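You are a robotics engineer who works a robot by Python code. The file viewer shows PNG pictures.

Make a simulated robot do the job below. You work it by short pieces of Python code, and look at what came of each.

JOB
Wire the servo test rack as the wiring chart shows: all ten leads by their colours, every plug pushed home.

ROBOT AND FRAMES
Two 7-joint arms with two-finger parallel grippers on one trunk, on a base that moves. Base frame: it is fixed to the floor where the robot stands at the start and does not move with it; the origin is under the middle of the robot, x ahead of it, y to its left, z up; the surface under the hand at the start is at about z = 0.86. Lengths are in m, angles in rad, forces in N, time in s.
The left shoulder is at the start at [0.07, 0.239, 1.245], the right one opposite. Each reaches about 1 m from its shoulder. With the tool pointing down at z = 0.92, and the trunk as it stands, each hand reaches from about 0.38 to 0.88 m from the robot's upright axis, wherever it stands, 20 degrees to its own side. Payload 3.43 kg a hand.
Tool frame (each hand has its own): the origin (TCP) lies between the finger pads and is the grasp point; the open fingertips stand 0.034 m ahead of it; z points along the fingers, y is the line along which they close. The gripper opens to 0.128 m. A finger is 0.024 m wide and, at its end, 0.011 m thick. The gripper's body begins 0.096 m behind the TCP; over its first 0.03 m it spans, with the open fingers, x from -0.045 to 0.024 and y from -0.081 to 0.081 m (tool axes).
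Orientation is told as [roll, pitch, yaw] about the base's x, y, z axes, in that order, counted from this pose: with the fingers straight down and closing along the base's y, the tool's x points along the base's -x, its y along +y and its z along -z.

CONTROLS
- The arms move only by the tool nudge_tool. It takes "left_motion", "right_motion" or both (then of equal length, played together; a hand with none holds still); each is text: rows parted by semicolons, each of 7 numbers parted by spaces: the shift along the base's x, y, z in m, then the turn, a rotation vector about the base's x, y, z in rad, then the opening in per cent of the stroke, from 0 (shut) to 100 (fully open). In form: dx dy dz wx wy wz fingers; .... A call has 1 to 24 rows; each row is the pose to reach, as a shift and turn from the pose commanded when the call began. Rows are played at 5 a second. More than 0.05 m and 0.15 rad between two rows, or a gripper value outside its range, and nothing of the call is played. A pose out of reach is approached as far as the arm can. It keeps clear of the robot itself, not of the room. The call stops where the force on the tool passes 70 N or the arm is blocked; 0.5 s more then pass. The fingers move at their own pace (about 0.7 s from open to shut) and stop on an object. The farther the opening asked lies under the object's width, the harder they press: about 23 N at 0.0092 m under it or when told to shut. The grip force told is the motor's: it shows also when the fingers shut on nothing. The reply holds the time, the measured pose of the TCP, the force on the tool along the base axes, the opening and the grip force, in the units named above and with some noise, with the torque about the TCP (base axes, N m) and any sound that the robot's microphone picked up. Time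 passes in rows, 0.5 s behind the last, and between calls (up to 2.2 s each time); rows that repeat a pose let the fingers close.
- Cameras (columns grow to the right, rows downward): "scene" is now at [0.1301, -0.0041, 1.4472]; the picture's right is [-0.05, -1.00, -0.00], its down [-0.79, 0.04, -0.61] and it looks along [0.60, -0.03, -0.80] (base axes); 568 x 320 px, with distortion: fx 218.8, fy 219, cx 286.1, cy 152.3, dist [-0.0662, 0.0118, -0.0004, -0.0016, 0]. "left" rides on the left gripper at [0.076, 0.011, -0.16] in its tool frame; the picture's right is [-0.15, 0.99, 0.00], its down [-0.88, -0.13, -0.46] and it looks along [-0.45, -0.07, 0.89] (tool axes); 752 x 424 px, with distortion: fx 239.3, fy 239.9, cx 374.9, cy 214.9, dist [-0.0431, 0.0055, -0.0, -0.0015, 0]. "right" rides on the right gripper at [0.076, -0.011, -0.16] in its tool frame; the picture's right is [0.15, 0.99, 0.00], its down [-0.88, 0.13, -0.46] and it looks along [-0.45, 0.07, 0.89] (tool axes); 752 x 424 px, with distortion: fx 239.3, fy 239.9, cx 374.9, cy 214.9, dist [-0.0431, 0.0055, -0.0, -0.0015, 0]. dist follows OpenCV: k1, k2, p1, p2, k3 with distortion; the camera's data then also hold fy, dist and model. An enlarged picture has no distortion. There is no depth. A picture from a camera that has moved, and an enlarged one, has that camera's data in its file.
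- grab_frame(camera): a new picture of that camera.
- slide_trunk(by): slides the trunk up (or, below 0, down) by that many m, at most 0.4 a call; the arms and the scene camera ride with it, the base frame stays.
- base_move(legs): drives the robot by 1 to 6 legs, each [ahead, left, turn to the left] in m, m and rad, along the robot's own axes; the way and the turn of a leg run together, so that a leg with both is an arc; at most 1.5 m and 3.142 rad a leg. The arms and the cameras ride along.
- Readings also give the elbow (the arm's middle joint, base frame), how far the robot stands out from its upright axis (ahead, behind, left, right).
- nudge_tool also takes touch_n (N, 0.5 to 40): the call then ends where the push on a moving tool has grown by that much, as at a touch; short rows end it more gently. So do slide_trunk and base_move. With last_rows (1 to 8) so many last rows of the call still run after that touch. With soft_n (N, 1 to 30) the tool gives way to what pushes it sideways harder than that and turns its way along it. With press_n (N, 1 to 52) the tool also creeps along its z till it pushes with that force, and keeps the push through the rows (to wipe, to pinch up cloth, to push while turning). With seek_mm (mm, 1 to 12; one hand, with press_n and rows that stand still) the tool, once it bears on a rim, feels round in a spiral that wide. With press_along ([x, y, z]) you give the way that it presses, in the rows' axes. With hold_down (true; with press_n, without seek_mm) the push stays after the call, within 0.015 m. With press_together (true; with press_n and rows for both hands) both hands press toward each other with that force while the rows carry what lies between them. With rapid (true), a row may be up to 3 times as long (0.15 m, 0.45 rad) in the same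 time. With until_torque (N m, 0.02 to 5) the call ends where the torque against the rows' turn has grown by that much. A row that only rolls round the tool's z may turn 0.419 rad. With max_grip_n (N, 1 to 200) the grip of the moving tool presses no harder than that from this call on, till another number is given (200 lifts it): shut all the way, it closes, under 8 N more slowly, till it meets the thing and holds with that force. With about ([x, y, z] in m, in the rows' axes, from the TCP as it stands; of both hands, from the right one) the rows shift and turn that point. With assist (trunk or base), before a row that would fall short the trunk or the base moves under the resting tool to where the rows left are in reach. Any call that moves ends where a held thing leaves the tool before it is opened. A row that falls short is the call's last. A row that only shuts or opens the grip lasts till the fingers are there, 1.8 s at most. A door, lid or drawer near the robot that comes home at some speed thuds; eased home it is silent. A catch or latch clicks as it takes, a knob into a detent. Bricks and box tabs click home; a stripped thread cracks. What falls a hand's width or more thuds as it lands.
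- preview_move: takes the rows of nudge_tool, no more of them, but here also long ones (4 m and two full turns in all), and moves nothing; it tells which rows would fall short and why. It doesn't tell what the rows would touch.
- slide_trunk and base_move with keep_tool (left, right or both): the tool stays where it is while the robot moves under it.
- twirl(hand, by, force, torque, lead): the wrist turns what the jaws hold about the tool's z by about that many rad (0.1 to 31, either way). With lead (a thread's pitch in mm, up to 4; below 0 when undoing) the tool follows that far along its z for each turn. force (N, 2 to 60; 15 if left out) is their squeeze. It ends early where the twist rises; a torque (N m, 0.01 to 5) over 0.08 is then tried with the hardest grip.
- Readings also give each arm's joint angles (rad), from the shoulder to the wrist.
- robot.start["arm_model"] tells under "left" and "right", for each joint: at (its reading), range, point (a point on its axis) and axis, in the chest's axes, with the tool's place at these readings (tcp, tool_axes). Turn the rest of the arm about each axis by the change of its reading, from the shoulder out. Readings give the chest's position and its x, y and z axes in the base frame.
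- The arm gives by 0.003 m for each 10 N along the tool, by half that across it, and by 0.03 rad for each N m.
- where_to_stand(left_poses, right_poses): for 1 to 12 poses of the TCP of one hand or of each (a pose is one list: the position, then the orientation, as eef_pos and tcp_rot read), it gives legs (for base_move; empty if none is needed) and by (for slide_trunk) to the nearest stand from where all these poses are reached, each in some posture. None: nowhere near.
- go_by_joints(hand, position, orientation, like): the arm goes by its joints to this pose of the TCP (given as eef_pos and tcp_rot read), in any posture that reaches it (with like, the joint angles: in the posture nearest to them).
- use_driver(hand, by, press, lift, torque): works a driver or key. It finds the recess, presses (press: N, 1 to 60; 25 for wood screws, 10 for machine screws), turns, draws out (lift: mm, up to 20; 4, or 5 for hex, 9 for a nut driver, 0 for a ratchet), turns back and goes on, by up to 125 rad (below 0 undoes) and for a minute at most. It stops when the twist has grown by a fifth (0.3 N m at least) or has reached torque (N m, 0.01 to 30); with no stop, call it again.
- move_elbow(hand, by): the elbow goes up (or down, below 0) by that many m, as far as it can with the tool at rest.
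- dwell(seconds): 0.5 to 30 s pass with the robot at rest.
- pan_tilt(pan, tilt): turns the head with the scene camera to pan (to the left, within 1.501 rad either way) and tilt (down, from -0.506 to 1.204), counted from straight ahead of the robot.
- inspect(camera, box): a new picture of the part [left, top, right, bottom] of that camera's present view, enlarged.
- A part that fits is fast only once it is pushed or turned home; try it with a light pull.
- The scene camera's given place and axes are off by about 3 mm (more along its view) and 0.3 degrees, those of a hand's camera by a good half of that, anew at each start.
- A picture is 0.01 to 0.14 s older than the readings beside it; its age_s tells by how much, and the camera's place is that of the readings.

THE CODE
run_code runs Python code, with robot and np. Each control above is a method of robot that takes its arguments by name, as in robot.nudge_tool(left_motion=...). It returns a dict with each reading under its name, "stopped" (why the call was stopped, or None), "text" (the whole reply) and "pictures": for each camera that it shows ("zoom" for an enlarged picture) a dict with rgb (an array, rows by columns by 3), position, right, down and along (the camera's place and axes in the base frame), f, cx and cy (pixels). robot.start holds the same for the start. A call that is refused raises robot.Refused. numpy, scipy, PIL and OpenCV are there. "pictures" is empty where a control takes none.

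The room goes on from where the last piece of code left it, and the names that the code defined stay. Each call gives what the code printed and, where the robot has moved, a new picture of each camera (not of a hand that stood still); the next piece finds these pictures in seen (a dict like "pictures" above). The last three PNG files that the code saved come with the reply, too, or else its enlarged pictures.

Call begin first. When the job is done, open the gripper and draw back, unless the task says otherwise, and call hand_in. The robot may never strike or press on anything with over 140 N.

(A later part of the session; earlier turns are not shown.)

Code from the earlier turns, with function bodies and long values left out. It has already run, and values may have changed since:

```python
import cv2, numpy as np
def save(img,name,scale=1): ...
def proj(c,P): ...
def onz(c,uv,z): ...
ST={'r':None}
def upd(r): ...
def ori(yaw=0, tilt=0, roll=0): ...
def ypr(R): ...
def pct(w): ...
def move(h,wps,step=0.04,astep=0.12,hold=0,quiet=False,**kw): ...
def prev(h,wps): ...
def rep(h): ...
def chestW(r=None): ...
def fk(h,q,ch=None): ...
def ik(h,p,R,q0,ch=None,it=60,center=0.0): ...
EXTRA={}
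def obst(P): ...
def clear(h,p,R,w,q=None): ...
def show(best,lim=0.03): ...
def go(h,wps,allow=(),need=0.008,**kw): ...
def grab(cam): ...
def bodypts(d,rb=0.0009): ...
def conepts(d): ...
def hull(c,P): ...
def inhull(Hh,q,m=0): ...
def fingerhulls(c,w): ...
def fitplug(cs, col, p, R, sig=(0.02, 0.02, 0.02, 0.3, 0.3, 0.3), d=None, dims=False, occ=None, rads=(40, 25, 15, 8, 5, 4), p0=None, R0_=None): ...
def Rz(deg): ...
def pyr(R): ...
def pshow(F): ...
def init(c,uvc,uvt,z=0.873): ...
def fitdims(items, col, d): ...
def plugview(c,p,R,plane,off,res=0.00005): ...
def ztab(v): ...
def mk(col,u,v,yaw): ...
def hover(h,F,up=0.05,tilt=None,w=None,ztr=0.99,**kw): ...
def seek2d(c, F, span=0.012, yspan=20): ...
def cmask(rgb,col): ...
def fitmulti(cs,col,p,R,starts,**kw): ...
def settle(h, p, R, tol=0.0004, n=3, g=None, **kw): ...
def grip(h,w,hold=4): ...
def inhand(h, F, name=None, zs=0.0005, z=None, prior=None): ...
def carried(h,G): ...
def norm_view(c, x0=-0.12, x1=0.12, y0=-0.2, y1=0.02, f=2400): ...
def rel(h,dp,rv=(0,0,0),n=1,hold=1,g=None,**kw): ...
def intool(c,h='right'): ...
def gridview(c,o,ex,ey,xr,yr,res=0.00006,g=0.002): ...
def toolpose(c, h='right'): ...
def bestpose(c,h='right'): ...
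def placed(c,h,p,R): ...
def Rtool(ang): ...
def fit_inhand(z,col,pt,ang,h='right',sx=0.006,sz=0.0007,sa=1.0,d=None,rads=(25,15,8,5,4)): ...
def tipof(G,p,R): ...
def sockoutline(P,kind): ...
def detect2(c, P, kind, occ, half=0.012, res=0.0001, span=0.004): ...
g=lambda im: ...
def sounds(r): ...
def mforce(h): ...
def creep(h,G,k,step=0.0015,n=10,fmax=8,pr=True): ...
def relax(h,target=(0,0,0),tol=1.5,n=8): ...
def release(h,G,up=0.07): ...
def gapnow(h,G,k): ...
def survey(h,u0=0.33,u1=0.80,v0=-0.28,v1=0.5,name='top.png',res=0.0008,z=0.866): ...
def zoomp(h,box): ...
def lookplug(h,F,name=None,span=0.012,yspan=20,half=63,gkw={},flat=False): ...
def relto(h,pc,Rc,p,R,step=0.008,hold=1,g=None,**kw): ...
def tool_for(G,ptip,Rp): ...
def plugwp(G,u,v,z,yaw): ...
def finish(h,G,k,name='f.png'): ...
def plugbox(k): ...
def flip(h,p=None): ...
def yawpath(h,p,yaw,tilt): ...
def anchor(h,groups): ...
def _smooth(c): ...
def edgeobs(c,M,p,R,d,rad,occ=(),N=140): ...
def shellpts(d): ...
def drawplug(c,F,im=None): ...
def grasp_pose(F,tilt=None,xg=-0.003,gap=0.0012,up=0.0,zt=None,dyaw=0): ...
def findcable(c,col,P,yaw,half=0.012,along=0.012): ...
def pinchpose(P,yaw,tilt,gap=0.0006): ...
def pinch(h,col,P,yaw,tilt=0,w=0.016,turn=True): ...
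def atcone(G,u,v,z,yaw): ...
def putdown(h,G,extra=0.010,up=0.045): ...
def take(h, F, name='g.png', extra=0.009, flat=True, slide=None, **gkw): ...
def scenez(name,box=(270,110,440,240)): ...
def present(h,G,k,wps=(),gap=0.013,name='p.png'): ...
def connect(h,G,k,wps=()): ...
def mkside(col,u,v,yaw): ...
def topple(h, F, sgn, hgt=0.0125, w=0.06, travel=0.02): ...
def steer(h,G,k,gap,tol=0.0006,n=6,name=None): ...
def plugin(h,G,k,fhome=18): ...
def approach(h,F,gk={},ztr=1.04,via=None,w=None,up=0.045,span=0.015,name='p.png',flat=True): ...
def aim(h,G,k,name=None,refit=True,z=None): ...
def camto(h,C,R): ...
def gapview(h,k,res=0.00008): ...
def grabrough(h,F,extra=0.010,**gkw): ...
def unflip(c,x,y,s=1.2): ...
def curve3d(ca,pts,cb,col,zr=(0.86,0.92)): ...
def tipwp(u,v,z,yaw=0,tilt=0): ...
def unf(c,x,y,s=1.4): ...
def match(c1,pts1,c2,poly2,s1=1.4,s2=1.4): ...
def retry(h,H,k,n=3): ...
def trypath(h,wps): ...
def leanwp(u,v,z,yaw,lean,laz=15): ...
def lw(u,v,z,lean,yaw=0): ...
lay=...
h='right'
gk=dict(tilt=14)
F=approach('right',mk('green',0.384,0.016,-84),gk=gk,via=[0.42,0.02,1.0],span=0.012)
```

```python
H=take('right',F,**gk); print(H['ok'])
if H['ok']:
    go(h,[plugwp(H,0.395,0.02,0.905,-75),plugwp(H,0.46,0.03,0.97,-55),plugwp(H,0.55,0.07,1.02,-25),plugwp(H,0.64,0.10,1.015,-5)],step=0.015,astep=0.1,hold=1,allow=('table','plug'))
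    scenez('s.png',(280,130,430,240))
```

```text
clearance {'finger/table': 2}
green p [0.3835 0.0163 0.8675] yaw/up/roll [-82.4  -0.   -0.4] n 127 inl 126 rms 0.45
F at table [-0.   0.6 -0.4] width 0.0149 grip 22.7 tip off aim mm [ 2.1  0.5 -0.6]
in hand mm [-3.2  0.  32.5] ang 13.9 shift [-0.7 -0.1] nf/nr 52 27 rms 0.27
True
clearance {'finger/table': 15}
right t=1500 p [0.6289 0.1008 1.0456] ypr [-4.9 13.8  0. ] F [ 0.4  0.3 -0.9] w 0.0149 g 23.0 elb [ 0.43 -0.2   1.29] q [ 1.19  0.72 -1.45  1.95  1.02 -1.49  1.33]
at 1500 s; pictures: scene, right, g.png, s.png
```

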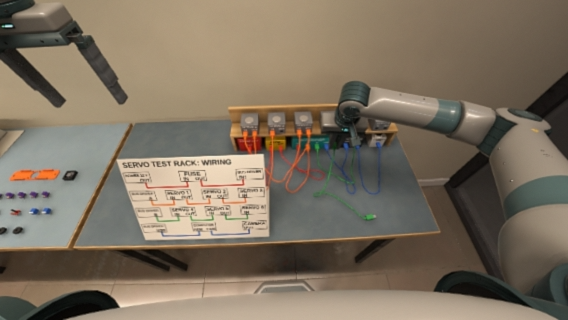

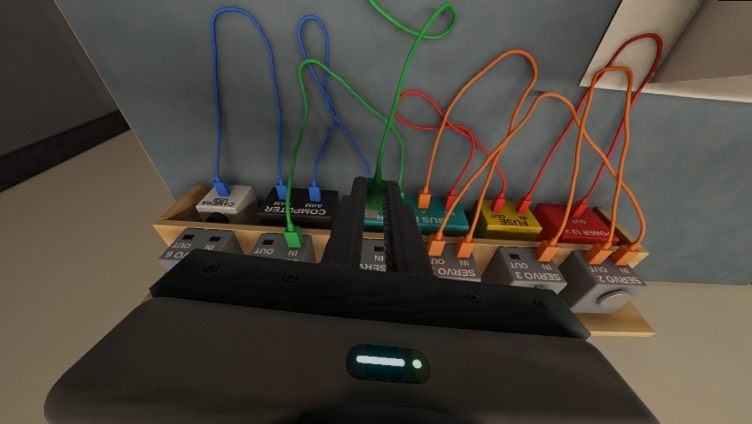

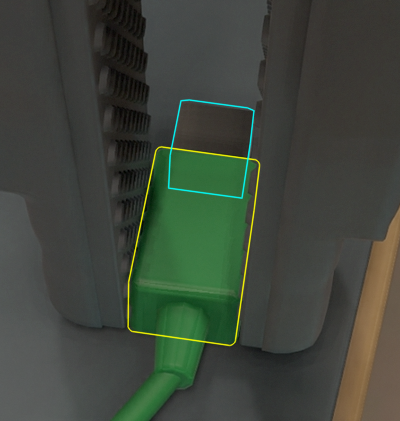

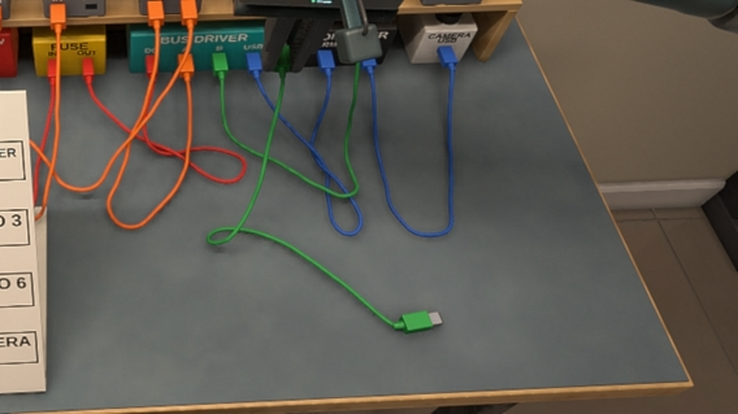

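```python
ok=connect('right',H,'5i',[])
```

```text
clearance {}
right t=1502 p [0.6964 0.1102 1.0131] ypr [ 0.1 13.8 -0. ] F [-0.1  0.5 -0.8] w 0.0149 g 22.5 elb [ 0.44 -0.17  1.28] q [ 1.18  0.62 -1.45  1.68  1.03 -1.38  1.09]
in hand mm [-3.1  0.  32.5] ang 14.0 shift [-0.1 -0. ] nf/nr 52 27 rms 0.49
5i gap 13.1  dv -1.4  dz -0.5 mm score 0.61 sock-model [-0.3 -0.4] plug ypr [ 0.1 -0.2  0. ] F [-0.1  0.5 -0.8]
5i gap 5.1  dv 0.0  dz 0.4 mm score 0.43 sock-model [-0.3  0.1] plug ypr [ 0.  -0.2 -0. ] F [-0.1  0.4 -1. ]
5i gap 4.6  dv 0.1  dz -0.2 mm score 0.41 sock-model [-0.4  0.5] plug ypr [ 0.  -0.1 -0. ] F [-0.4 -0.1  0. ]
gap:F  3.8:1,0,-1 | 1.6:1,-1,-1 | 0.2:-0,1,1 | -1.9:-3,1,2 | -2.3:-5,4,2 | -5.7:-4,2,2 | -7.3:-7,2,3
gap:F  -6.2:-10,1,4 | -10.3:-8,-0,3 | -11.4:-8,1,4 | -12.2:-9,-0,3 | -12.3:-13,1,3 | -12.3:-17,1,3 | -12.4:-22,-0,5
gap:F  -12.2:3,1,-1
gap:F  -12.3:-2,1,0 | -12.3:-9,-2,4 | -12.3:-16,-2,3
relaxed [-0.2  0.9 -0.4]
right t=1525 p [0.7074 0.1095 1.0803] ypr [ 0.2 13.6  0.1] F [ 1.  -0.3  0. ] w 0.0232 g 0.0 elb [ 0.45 -0.17  1.32] q [ 1.29  0.64 -1.43  1.71  1.13 -1.46  1.08]
green p [0.7342 0.109  0.982 ] yaw/up/roll [ 0.1  0.4 -1.2] n 117 inl 114 rms 0.41
at 1525 s; pictures: scene, right, p.png, f.png
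```

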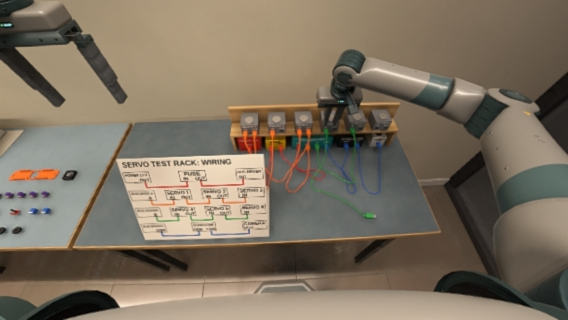

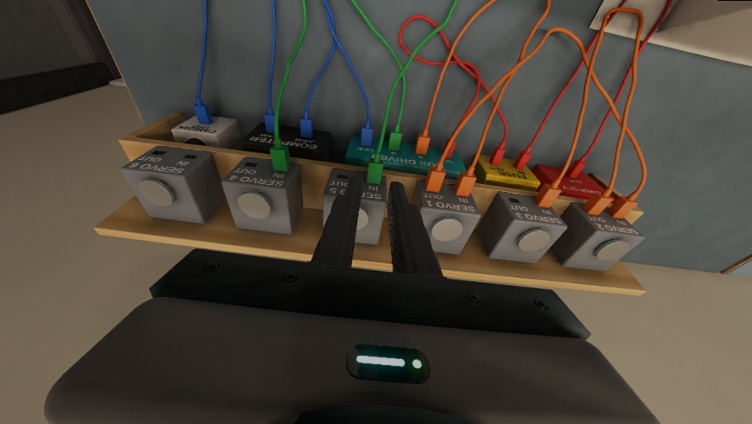

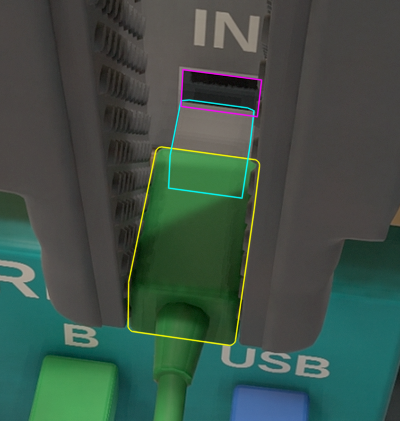

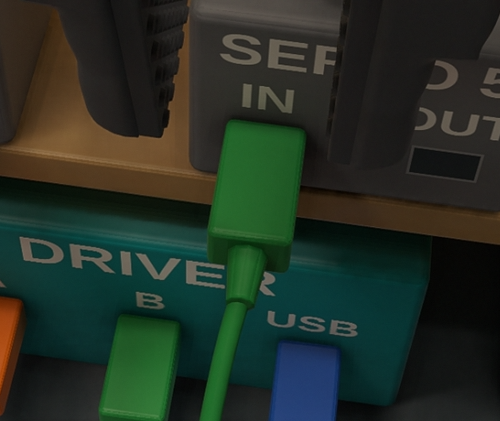

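```python
s=grab('scene'); P=onz(s,[370,216],0.867); print(P)
go(h,[([0.62,0.07,1.09],ori(-10,14))],hold=0,allow=('plug',))
F=approach('right',mk('green',P[0]-0.007,P[1]-0.003,-85),gk=gk,via=[0.45,-0.01,1.02],span=0.015)
```

```text
[ 0.43429106 -0.02088091  0.867     ]
clearance {}
right t=1526 p [0.6178 0.0676 1.0926] ypr [-10.   14.2   0. ] F [-0.7  0.1 -0.1] w 0.0232 g 0.2 elb [ 0.41 -0.23  1.32] q [ 1.25  0.8  -1.42  2.03  1.09 -1.56  1.4 ]
clearance {}
right t=1530 p [ 0.4272 -0.0094  0.9432] ypr [-85.1  14.1   0.1] F [0.5 0.3 0.7] w 0.0281 g 0.1 elb [ 0.31 -0.27  1.22] q [ 0.8   0.93 -1.42  2.25  0.83 -1.72  2.81]
green p [ 0.43   -0.0205  0.8675] yaw/up/roll [-96.6  -0.1   0. ] n 127 inl 126 rms 0.37
at 1530 s; pictures: scene, right, p.png
```

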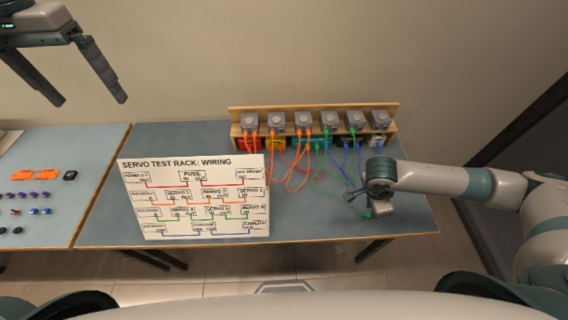

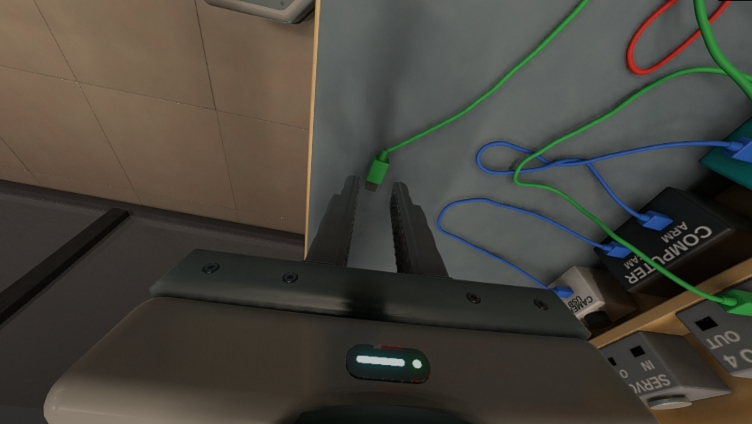

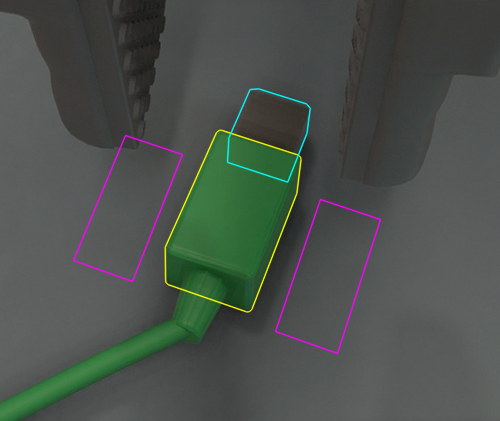

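```python
upd(robot.move_elbow(hand='right',by=-0.07)); rep(h)
for dy in (0,5):
    p,R=grasp_pose(F,tilt=14,dyaw=dy); q,e=ik(h,p,R,np.array(ST['r']['right_joint angles'])); print(ypr(R).round(1),q.round(2),e); show(clear(h,p,R,0.026,q),0.06)
```

```text
right t=1531 p [ 0.4273 -0.0088  0.9425] ypr [-85.1  14.    0.2] F [-0.3 -0.4  0.3] w 0.0281 g 0.1 elb [ 0.26 -0.25  1.16] q [ 0.48  0.85 -1.    2.25  0.72 -1.9   2.61]
[-96.6  14.    0. ] [ 0.42  0.8  -0.98  2.11  0.69 -1.85  2.73] 2.4770809100605564e-05
clearance {'finger/table': 3}
[-91.6  14.    0. ] [ 0.43  0.81 -1.01  2.12  0.67 -1.83  2.66] 2.1059571297865e-05
clearance {'finger/table': 3}
at 1531 s; pictures: scene
```

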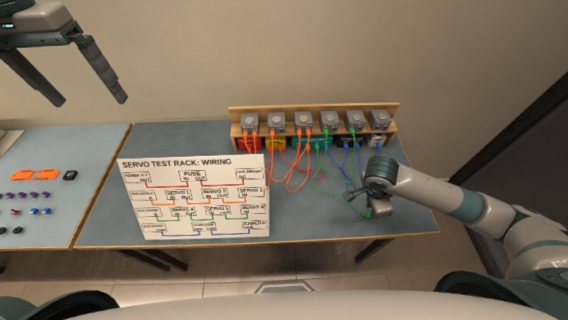

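```python
F=lookplug(h,F,None,flat=True,span=0,gkw=gk)
H=take('right',F,**gk); print(H['ok'])
if H['ok']:
    go(h,[plugwp(H,0.44,-0.02,0.91,-90),plugwp(H,0.49,-0.04,0.98,-70),plugwp(H,0.57,-0.05,1.03,-35)],step=0.015,astep=0.1,hold=0,allow=('table','plug'))
    upd(robot.move_elbow(hand='right',by=0.07))
    ok=connect('right',H,'4o',[(0.65,-0.04,1.02,-8)])
```

```text
green p [ 0.4292 -0.0203  0.8674] yaw/up/roll [-96.6  -0.1   0. ] n 127 inl 126 rms 0.32
clearance {'finger/table': 3}
green p [ 0.429  -0.0207  0.8674] yaw/up/roll [-97.1  -0.1  -0.2] n 127 inl 123 rms 0.43
F at table [ 0.6 -0.7 -0.4] width 0.0149 grip 22.3 tip off aim mm [ 0.8 -0.2 -0.1]
in hand mm [-3.1  0.  33. ] ang 14.1 shift [-0.2 -0.1] nf/nr 53 27 rms 0.30
True
clearance {'finger/table': 17}
right t=1539 p [ 0.559  -0.0433  1.0605] ypr [-35.2  14.2   0.1] F [-0.9  0.2  0. ] w 0.0149 g 23.5 elb [ 0.32 -0.29  1.27] q [ 0.9   1.   -1.1   2.15  0.97 -1.69  1.65]
clearance {'finger/plug4i': 9}
right t=1543 p [ 0.6967 -0.0294  1.0154] ypr [-0.2 14.4  0.1] F [ 1.  -0.3 -0.1] w 0.0149 g 23.4 elb [ 0.39 -0.25  1.33] q [ 1.27  0.87 -1.59  1.68  1.15 -1.18  0.9 ]
in hand mm [-2.9  0.  33. ] ang 14.2 shift [-0.1 -0. ] nf/nr 53 27 rms 0.18
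4o gap 13.3  dv -0.7  dz -2.4 mm score 0.65 sock-model [ 0.7 -1.9] plug ypr [-0.3  0.2  0. ] F [ 1.  -0.3 -0.1]
4o gap 4.6  dv 0.0  dz 0.3 mm score 0.42 sock-model [ 1.5 -0.1] plug ypr [-0.3  0.2  0. ] F [-0.5 -0.1  0. ]
gap:F  1.5:0,0,-0 | 0.4:-1,-0,-0 | -1.5:-2,2,1 | -3.1:-3,2,2 | -3.5:-4,1,1 | -7.0:-5,2,2 | -6.4:-7,3,2 | -8.2:-10,3,3
gap:F  -7.9:-11,2,3 | -13.2:-9,1,3 | -13.4:-11,3,6 | -13.5:-16,3,6 | -13.5:-21,3,5
gap:F  -12.6:3,0,-3
gap:F  -12.5:-4,-0,-1 | -12.5:-8,-1,-1 | -12.5:-15,1,1
relaxed [-0.3 -1.3  0.3]
right t=1566 p [ 0.7066 -0.0327  1.0813] ypr [-0.4 14.1  0. ] F [-0.3 -0.7  0.6] w 0.023 g 0.0 elb [ 0.4  -0.26  1.36] q [ 1.38  0.89 -1.57  1.7   1.24 -1.28  0.88]
green p [ 0.7334 -0.0331  0.9831] yaw/up/roll [-0.   0.3 -1. ] n 126 inl 126 rms 0.35
at 1566 s; pictures: scene, right, g.png, p.png, f.png
```

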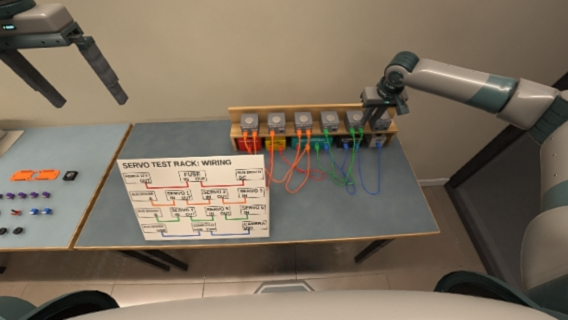

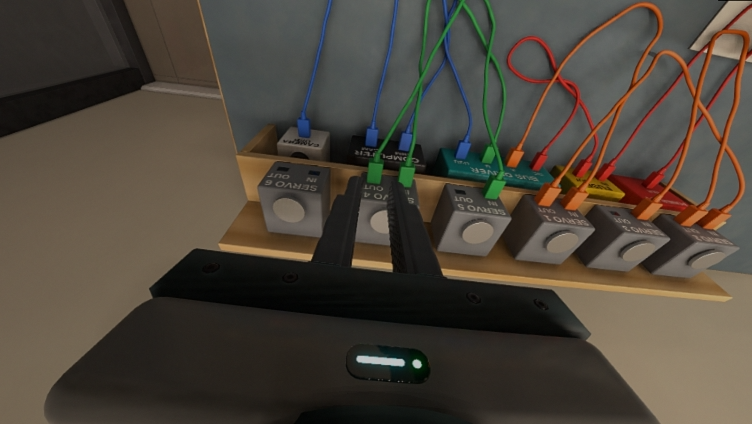

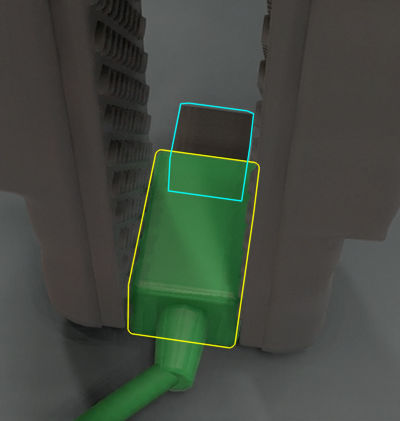

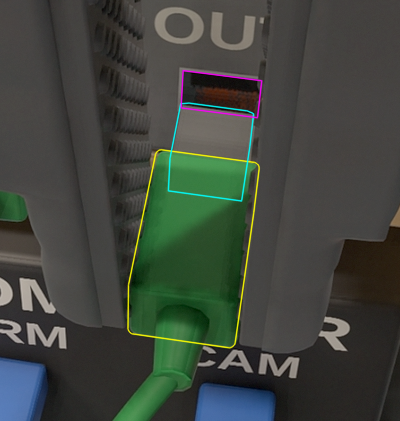

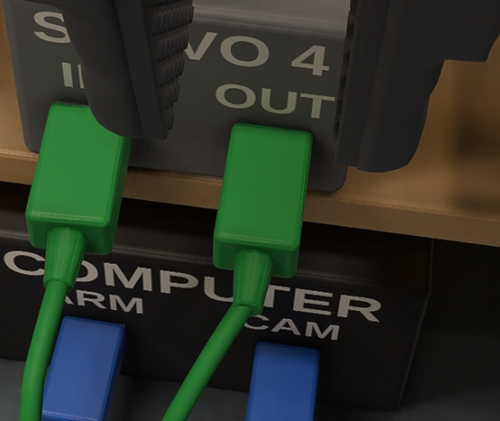

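```python
w_=[([0.68,-0.10,1.16],ori(0,10),100),([0.80,-0.22,1.20],ori(0,5))]
trypath(h,w_); r=prev(h,w_)
go(h,w_,hold=1,allow=('plug',))
c=grab(h); save(c['rgb'][::-1,::-1],'a.png',1.5)
_=survey('right',0.70,1.0,-0.35,0.10,name='top.png',res=0.0004)
```

```text
clearance {'finger/rack': 31}
margin 0.48 err 0.0000
every row is in reach
clearance {}
right t=1569 p [ 0.7993 -0.2206  1.1993] ypr [0.2 5.1 0.3] F [-0.3  0.1  0.1] w 0.128 g 0.0 elb [ 0.43 -0.22  1.42] q [ 1.58  0.77 -1.51  0.86  1.53 -1.53  0.09]
at 1569 s; pictures: scene, right, a.png, top.png
```

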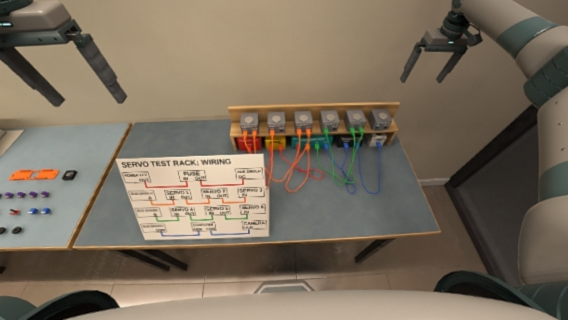

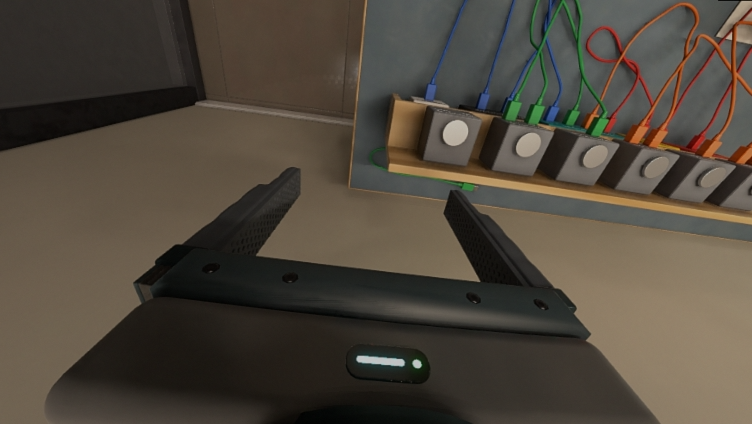

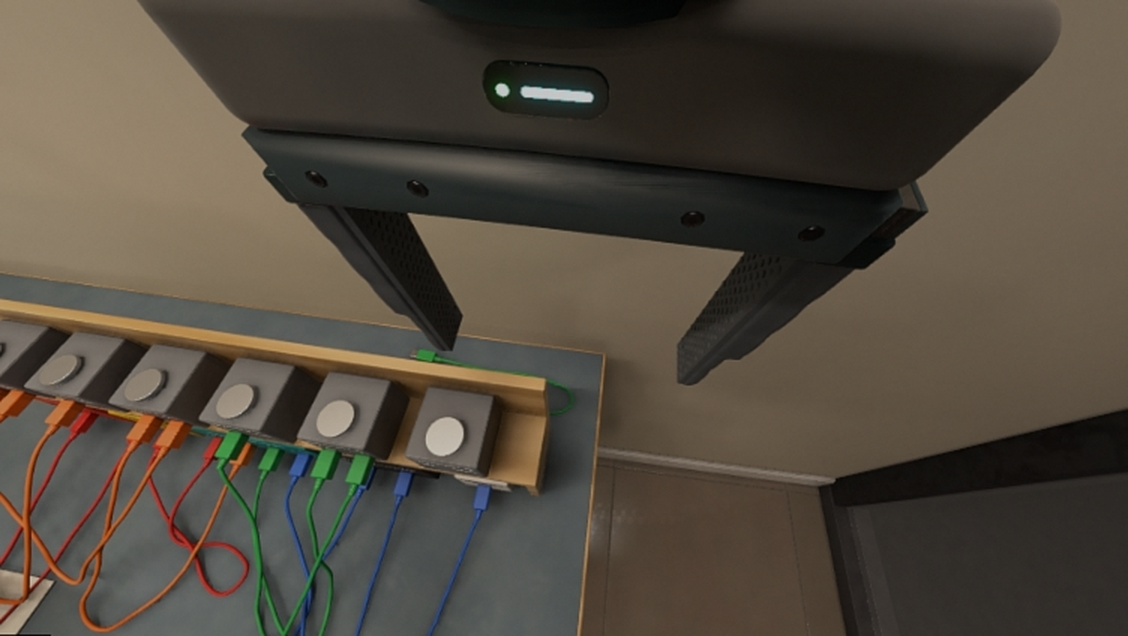

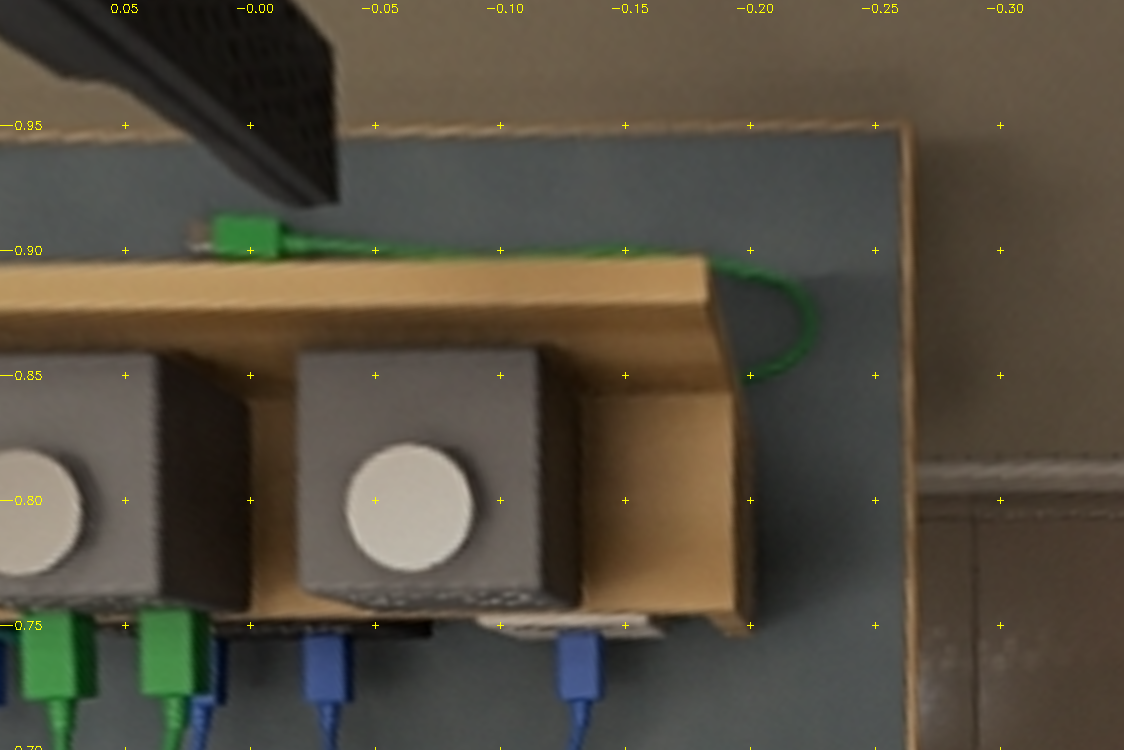

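```python
print('floor corner',onz(c,[196,105],0.0),'wall foot',onz(c,[345,124],0.0),onz(c,[250,111],0.0),'right wall',onz(c,[100,126],0.0),onz(c,[10,140],0.0))
z=zoomp(h,[330,115,456,205]); save(z['rgb'][::-1,::-1],'a.png',1.4); zG=z
ch=chestW(); q0=np.array(ST['r']['right_joint angles']); print('chest',ch[0].round(3),'shoulder',fk(h,q0)[2][1].round(3))
EXTRA['wallR']=([0.948,-1,0.0],[1.1,0.4,2.0])
cands=[((0.872,-0.225),0),((0.882,-0.222),30),((0.888,-0.214),55),((0.892,-0.205),68),((0.895,-0.195),76)]
res=[]
for P,y0 in cands:
    for dy in (0,12,24):
        for t_ in (10,15,20,25,30):
            p,R=pinchpose(P,y0+dy,t_); b=clear(h,p,R,0.016); b.pop(('finger','table')); k=min(b,key=b.get)
            if b[k]<0.010: continue
            for dv,dz in ((0,-0.1),(0,-0.2),(-0.1,-0.2),(-0.2,-0.2),(-0.3,-0.1),(-0.3,-0.2),(-0.4,-0.2)):
                c2=(ch[0]+[0,dv,dz],ch[1]); q,e=ik(h,p,R,q0+[0,0,0,0.1,0,0,-np.radians(y0+dy)],c2,it=40)
                if e<5e-4 and q[3]>0.45: res.append((P,y0+dy,t_,round(b[k]*1000),k,dv,dz,q.round(2))); break
for r_ in res: print(*r_)
```

```text
floor corner [ 1.01378618 -1.1773916   0.        ] wall foot [ 1.00018765 -0.373313    0.        ] [ 1.00579416 -0.88579492  0.        ] right wall [ 1.20224583 -1.77868788  0.        ] [ 1.36732081 -2.40242807  0.        ]
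chest [0.035 0.292 1.413] shoulder [0.103 0.054 1.413]
(0.882, -0.222) 54 30 14 ('body', 'rack') -0.2 -0.2 [ 1.33  0.58 -1.32  0.76  1.74 -1.14 -0.87]
(0.888, -0.214) 67 30 12 ('body', 'wallR') -0.3 -0.2 [ 1.35  0.39 -1.32  0.62  1.77 -1.21 -1.04]
at 1569 s; pictures: a.png
```

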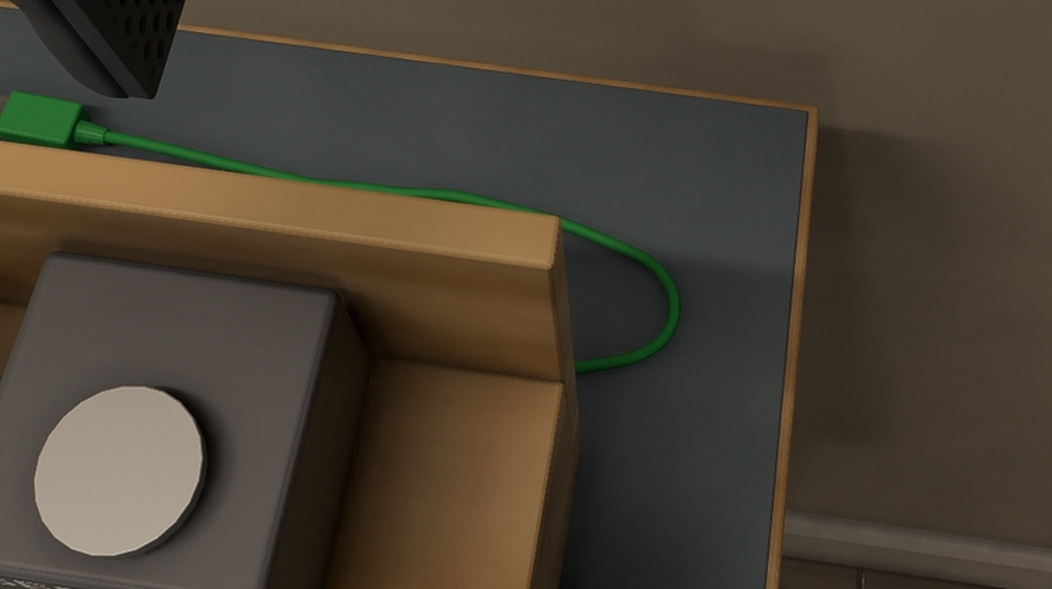

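```python
EXTRA['wallR']=([0.98,-1,0.0],[1.1,0.4,2.0])
print(ST['r']['text'][-900:])
for px in [(677,305),(665,340),(650,262),(600,367),(560,370)]: print(px,onz(zG,unf(zG,*px),0.864).round(4))
print('board top corner',onz(zG,unf(zG,556,217),1.053).round(4),onz(zG,unf(zG,550,267),1.053).round(4))
_obst0=obst
def obst(P):
    o=_obst0(P); o['wall']=0.98-P[:,0]; return o
res=[]
for st in [(0.035,0.29,0),(0.035,0.10,0),(0.035,0.0,0),(0.0,0.0,19.6),(0.03,0.0,19.6),(0.03,0.1,19.6)]:
  for dz in (0,-0.1,-0.2):
    c2=(np.array([st[0],st[1],ch[0][2]+dz]),Rz(st[2])@ch[1]); best=None
    for P,y0 in cands[:3]:
        for dy in (-15,0,15):
            for t_ in (-5,0,5,10,15):
                p,R=pinchpose(P,y0+dy,t_); b=clear(h,p,R,0.016); b.pop(('finger','table')); k=min(b,key=b.get)
                if b[k]<0.008: continue
                q,e=ik(h,p,R,q0+[0,0,0,0.1,0,0,-np.radians(y0+dy-st[2])],c2,it=30)
                if e<5e-4 and q[3]>0.45 and (best is None or b[k]>best[0]): best=(round(b[k],3),k,P,y0+dy,t_,q.round(2))
    print(st,dz,best)
```

```text
-0.342]
left_wrist_force: [-0.2, 0.4, -0.2]
left_wrist_torque: [0.0, 0.01, 0.0]
left_gripper_width: 0.1275
left_grasp_force: 0.1
left_joint angles: [2.093, 1.136, -1.689, 1.977, 1.92, -1.803, 0.864]
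left_elbow: [0.5619, 0.7632, 1.5156]
right_eef_pos: [0.679, -0.4759, 1.1993]
right_tcp_rot: [0.005, -0.089, -0.339]
right_wrist_force: [-0.3, 0.2, 0.1]
right_wrist_torque: [-0.02, -0.02, 0.03]
right_gripper_width: 0.128
right_grasp_force: 0.0
right_joint angles: [1.581, 0.773, -1.51, 0.857, 1.529, -1.534, 0.091]
right_elbow: [0.334, -0.352, 1.42]
right joints allow a turn about the tool's z of: [2.793, -2.967]
trunk travel left (down, up): [-0.896, 0.044]
robot x, y, heading: [0.1268, 0.2609, -0.336]
stands out: [0.8, 0.299, 0.69, 0.601]
chest position: [0.131, 0.2635, 1.4128]
chest axes: [[0.9454, -0.3259, -0.004], [0.326, 0.9454, 0.0], [0.0038, -0.0013, 1.0]]
head pan, tilt: [-0.045, 0.916]
(677, 305) [ 0.8752 -0.2246  0.864 ]
(665, 340) [ 0.8632 -0.2224  0.864 ]
(650, 262) [ 0.8883 -0.2138  0.864 ]
(600, 367) [ 0.8515 -0.2032  0.864 ]
(560, 370) [ 0.8486 -0.1908  0.864 ]
board top corner [ 0.8261 -0.1998  1.053 ] [ 0.8154 -0.2005  1.053 ]
(0.035, 0.29, 0) 0 None
(0.035, 0.29, 0) -0.1 None
(0.035, 0.29, 0) -0.2 None
(0.035, 0.1, 0) 0 None
(0.035, 0.1, 0) -0.1 None
(0.035, 0.1, 0) -0.2 None
(0.035, 0.0, 0) 0 None
(0.035, 0.0, 0) -0.1 None
(0.035, 0.0, 0) -0.2 None
(0.0, 0.0, 19.6) 0 None
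(0.0, 0.0, 19.6) -0.1 (0.012, ('flange', 'rack'), (0.872, -0.225), 0, 0, array([ 1.3 ,  0.64, -1.54,  0.6 ,  1.55, -1.32,  0.32]))
(0.0, 0.0, 19.6) -0.2 (0.02, ('cam', 'rack'), (0.872, -0.225), 0, -5, array([ 1.45,  0.64, -1.54,  0.58,  1.58, -1.55,  0.29]))
(0.03, 0.0, 19.6) 0 (0.012, ('flange', 'rack'), (0.872, -0.225), 0, 0, array([ 1.15,  0.61, -1.54,  0.57,  1.56, -1.17,  0.31]))
(0.03, 0.0, 19.6) -0.1 (0.02, ('cam', 'rack'), (0.872, -0.225), 0, -5, array([ 1.3 ,  0.69, -1.55,  0.72,  1.58, -1.4 ,  0.38]))
(0.03, 0.0, 19.6) -0.2 (0.02, ('cam', 'rack'), (0.872, -0.225), 0, -5, array([ 1.44,  0.76, -1.54,  0.87,  1.58, -1.54,  0.46]))
(0.03, 0.1, 19.6) 0 None
(0.03, 0.1, 19.6) -0.1 (0.02, ('cam', 'rack'), (0.872, -0.225), 0, -5, array([ 1.28,  0.77, -1.54,  0.61,  1.61, -1.39,  0.18]))
(0.03, 0.1, 19.6) -0.2 (0.02, ('cam', 'rack'), (0.872, -0.225), 0, -5, array([ 1.43,  0.86, -1.54,  0.79,  1.58, -1.54,  0.27]))
at 1569 s; pictures: none, as the robot has not moved
```

```python
go(h,[([0.70,-0.18,1.24],ori(0,0)),([0.52,-0.10,1.28],ori(0,0),pct(0.018))],hold=0)
r=upd(robot.base_move(legs=[[-0.005,-0.29,0],[0,0,0.336]])); print(r['stopped'],r['robot x, y, heading'],chestW()[0])
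r=upd(robot.slide_trunk(by=-0.10)); print(r['stopped'],chestW()[0]); rep('right'); rep('left')
```

```text
clearance {}
right t=1571 p [ 0.5177 -0.0959  1.2819] ypr [ 0.1 -0.  -0.1] F [-0.8  0.1  0.2] w 0.0181 g 0.1 elb [ 0.29 -0.33  1.45] q [ 1.72  1.21 -1.45  2.08  1.74 -1.77  0.91]
None [0.0267, -0.0093, 0.02] [0.03330564 0.00156013 1.4169    ]
None [0.03270838 0.00293972 1.314     ]
right t=1576 p [ 0.6204 -0.1938  1.1828] ypr [20.2 -0.2  0.1] F [ 0.   0.9 -0.2] w 0.0181 g 0.0 elb [ 0.48 -0.5   1.34] q [ 1.73  1.21 -1.46  2.08  1.75 -1.77  0.9 ]
left t=1576 p [0.3525 0.5359 1.2676] ypr [20.5 -0.2 -0.2] F [-0.1  0.1  0.2] w 0.1275 g 0.1 elb [0.05 0.67 1.42] q [ 2.1   1.13 -1.7   1.97  1.92 -1.8   0.86]
at 1576 s; pictures: scene, right, left
```

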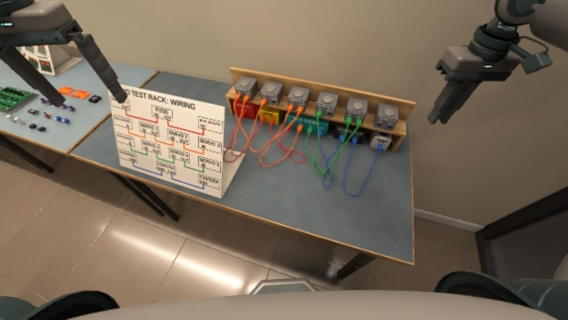

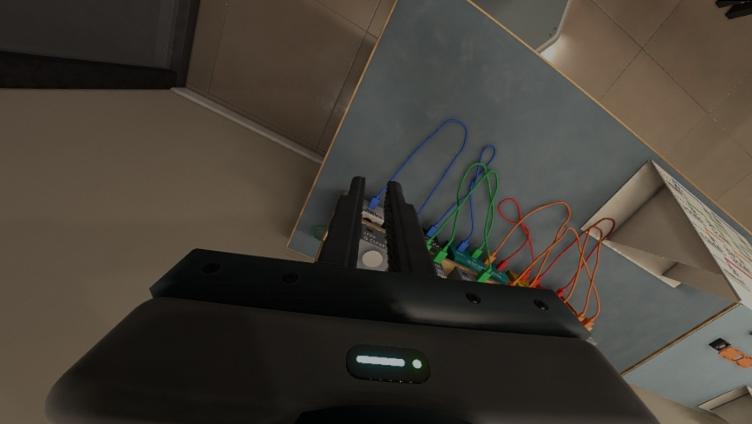

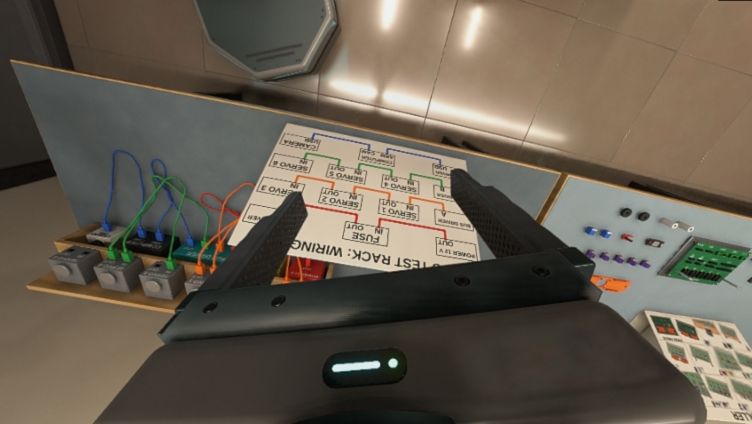

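```python
go(h,[([0.80,-0.22,1.20],ori(0,5),100)],hold=1)
z=zoomp(h,[330,115,456,205]); im=z['rgb'].copy()
for P in ([0.8752,-0.2246,0.864],[0.8632,-0.2224,0.864],[0.8883,-0.2138,0.864],[0.8261,-0.1998,1.053],[0.8154,-0.2005,1.053]): cv2.circle(im,tuple(np.round(proj(z,P)).astype(int)),3,(255,0,255),1)
save(im[::-1,::-1],'a.png',1.4)
go(h,[([0.86,-0.235,1.15],ori(0,-5),pct(0.018))],hold=1,step=0.02)
c=grab(h); save(c['rgb'][::-1,::-1],'b.png',1.5)
```

```text
clearance {}
right t=1579 p [ 0.802  -0.2187  1.2016] ypr [-0.1  5.2 -0.1] F [-0.5  0.1  0. ] w 0.128 g 0.0 elb [ 0.53 -0.44  1.36] q [ 1.71  1.03 -1.46  1.49  1.55 -1.75  0.82]
clearance {}
right t=1580 p [ 0.8554 -0.234   1.1491] ypr [-0.1 -4.9 -0.1] F [-0.4 -0.1  0.7] w 0.018 g 0.1 elb [ 0.57 -0.38  1.34] q [ 1.63  0.87 -1.48  1.04  1.58 -1.78  0.54]
at 1580 s; pictures: scene, right, a.png, b.png
```

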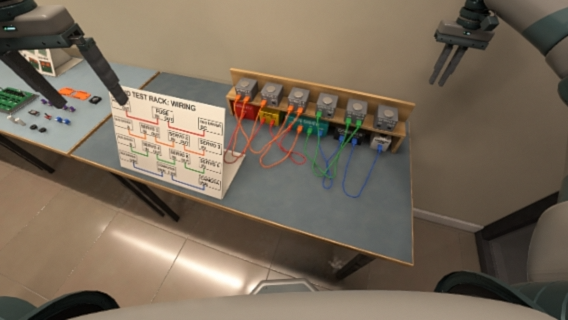

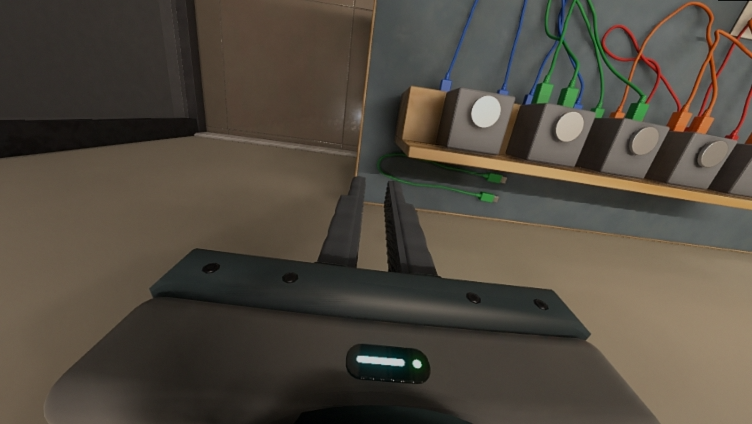

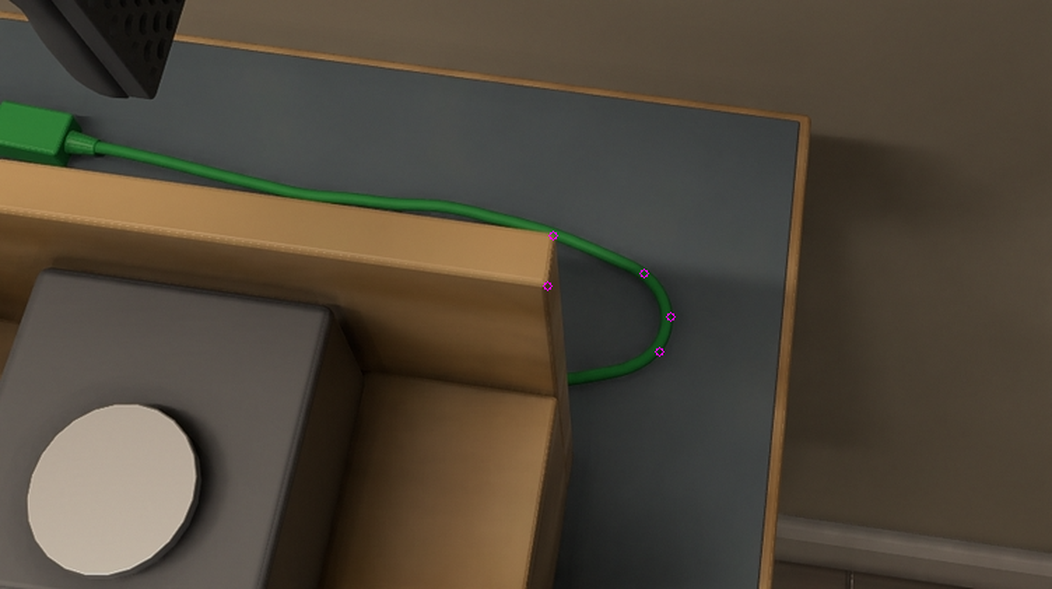

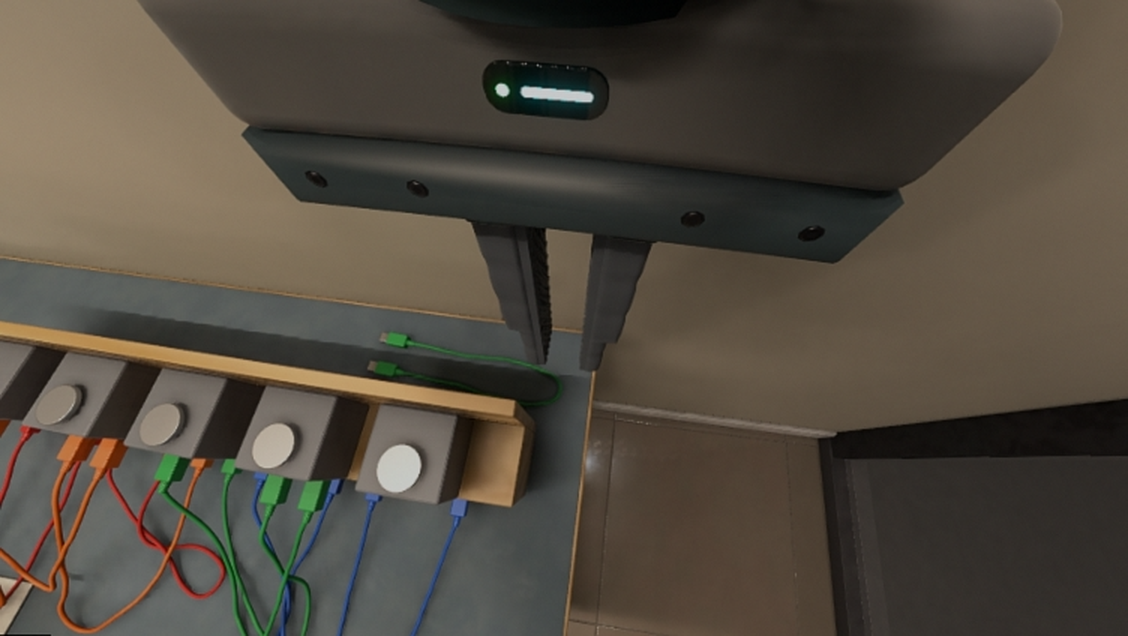

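```python
p,R=pinchpose([0.8765,-0.2245],4,-4); print(p); show(clear(h,p,R,0.016),0.04)
w_=[(p+[0.003,-0.02,0.20],R),(p+[0.002,-0.012,0.07],R),(p+[0,0,0.03],R)]
r=prev(h,w_+[(p+[0,0,-0.003],R)])
go(h,w_,step=0.012,hold=1,allow=('table',),touch_n=4)
scenez('s.png',(370,50,470,170))
z=zoomp(h,[300,130,450,230]); save(z['rgb'][::-1,::-1],'a.png')
```

```text
[ 0.87554892 -0.22456651  0.89817554]
clearance {'finger/table': 3, 'cam/rack': 23, 'body/rack': 24, 'flange/rack': 24, 'finger/rack': 31, 'bracket/rack': 35, 'wrist/wall': 36, 'wrist/wallR': 36}
every row is in reach
clearance {}
right t=1590 p [ 0.8805 -0.2258  0.9257] ypr [ 4.  -4.1 -0. ] F [-0.4  0.7 -0.6] w 0.018 g 0.0 elb [ 0.58 -0.33  1.24] q [ 1.32  0.74 -1.53  0.79  1.55 -1.42  0.34]
at 1590 s; pictures: scene, right, s.png, a.png
```

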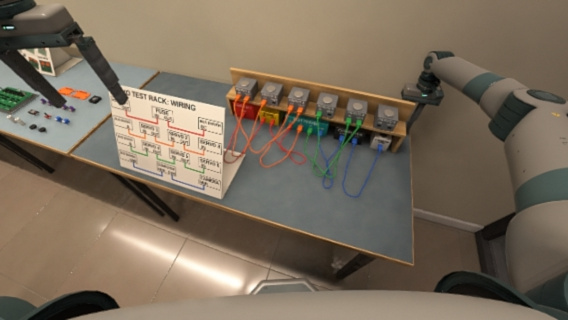

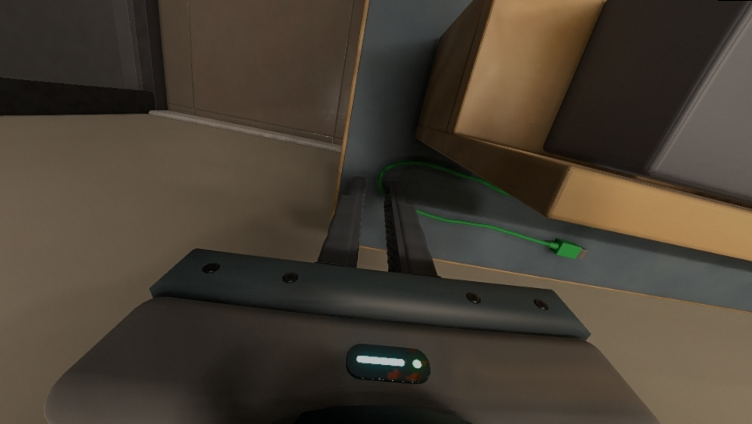

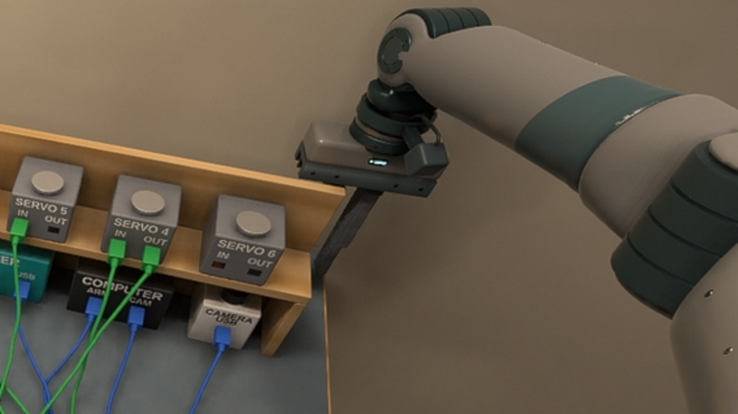

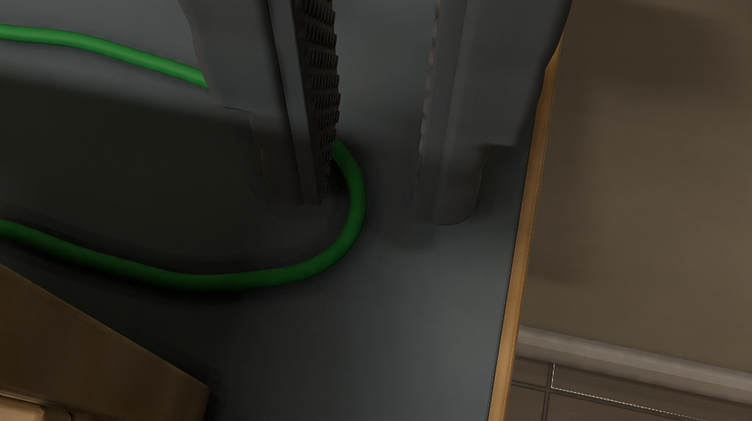

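```python
print(onz(z,unf(z,358,205,1),0.864))
pinch(h,'green',[0.872,-0.224],4,tilt=-4,w=0.021,turn=False)
z=zoomp(h,[300,130,450,230]); save(z['rgb'][::-1,::-1],'a.png')
```

```text
[ 0.87615135 -0.22206533  0.864     ]
cable off 3.6 mm, turn -11.6, rows 121/121, width 4.4
F [-0.8  0.7  1.3] tip above table -0.7
right t=1594 p [ 0.8707 -0.2207  0.897 ] ypr [ 4.1 -4.2  0.1] F [-0.6  0.6  2.5] w 0.0032 g 23.2 elb [ 0.58 -0.33  1.22] q [ 1.28  0.74 -1.52  0.82  1.54 -1.38  0.36]
at 1594 s; pictures: scene, right, a.png
```

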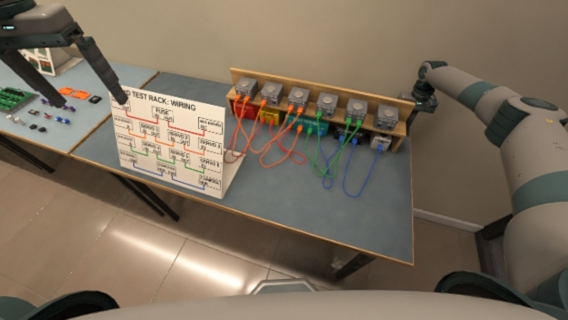

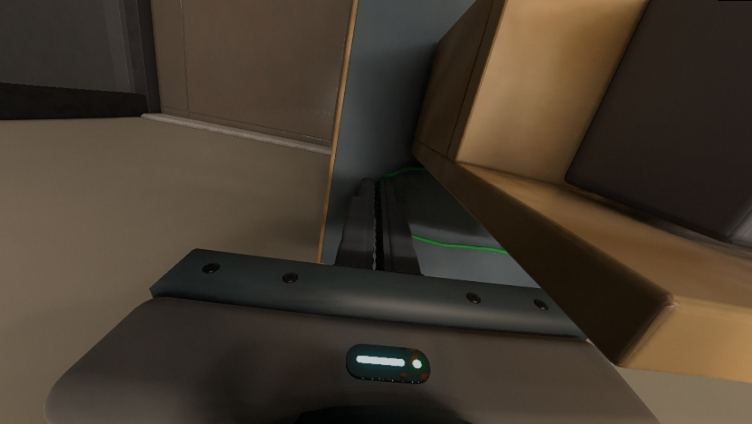

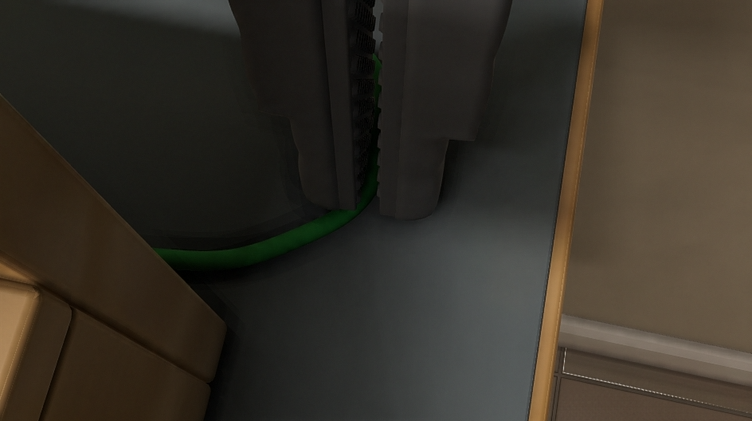

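```python
w_=[tipwp(0.876,-0.228,0.89,4,-4),tipwp(0.88,-0.23,1.0,4,-4),tipwp(0.88,-0.22,1.10,2,0),tipwp(0.875,-0.215,1.20,0,8),tipwp(0.865,-0.22,1.32,0,20)]
trypath(h,w_); r=prev(h,w_)
if 'every row' in r['text']:
    go(h,w_[:2],step=0.012,hold=0,allow=('table',),touch_n=4)
    go(h,w_[2:],step=0.012,hold=4,allow=('table',))
    scenez('s.png',(370,0,520,150))
```

```text
clearance {'finger/table': 15, 'body/rack': 23, 'flange/rack': 26, 'wrist/wall': 29, 'wrist/wallR': 29, 'cam/rack': 30, 'forearm/wall': 31, 'forearm/wallR': 31, 'finger/rack': 33, 'body/wall': 38, 'body/wallR': 38}
margin 0.23 err 0.0002
every row is in reach
clearance {'finger/table': 15}
right t=1600 p [ 0.8799 -0.2295  1.0335] ypr [ 3.8 -3.8 -0.3] F [0.3 0.7 0.7] w 0.0031 g 22.9 elb [ 0.58 -0.36  1.29] q [ 1.48  0.82 -1.51  0.94  1.54 -1.58  0.41]
clearance {}
right t=1608 p [ 0.8538 -0.2215  1.3522] ypr [ 0.2 20.1  0.3] F [-0.4 -0.1  0.5] w 0.0031 g 22.8 elb [ 0.54 -0.41  1.42] q [ 1.94  0.94 -1.42  1.33  1.44 -1.78  0.7 ]
at 1608 s; pictures: scene, right, s.png
```

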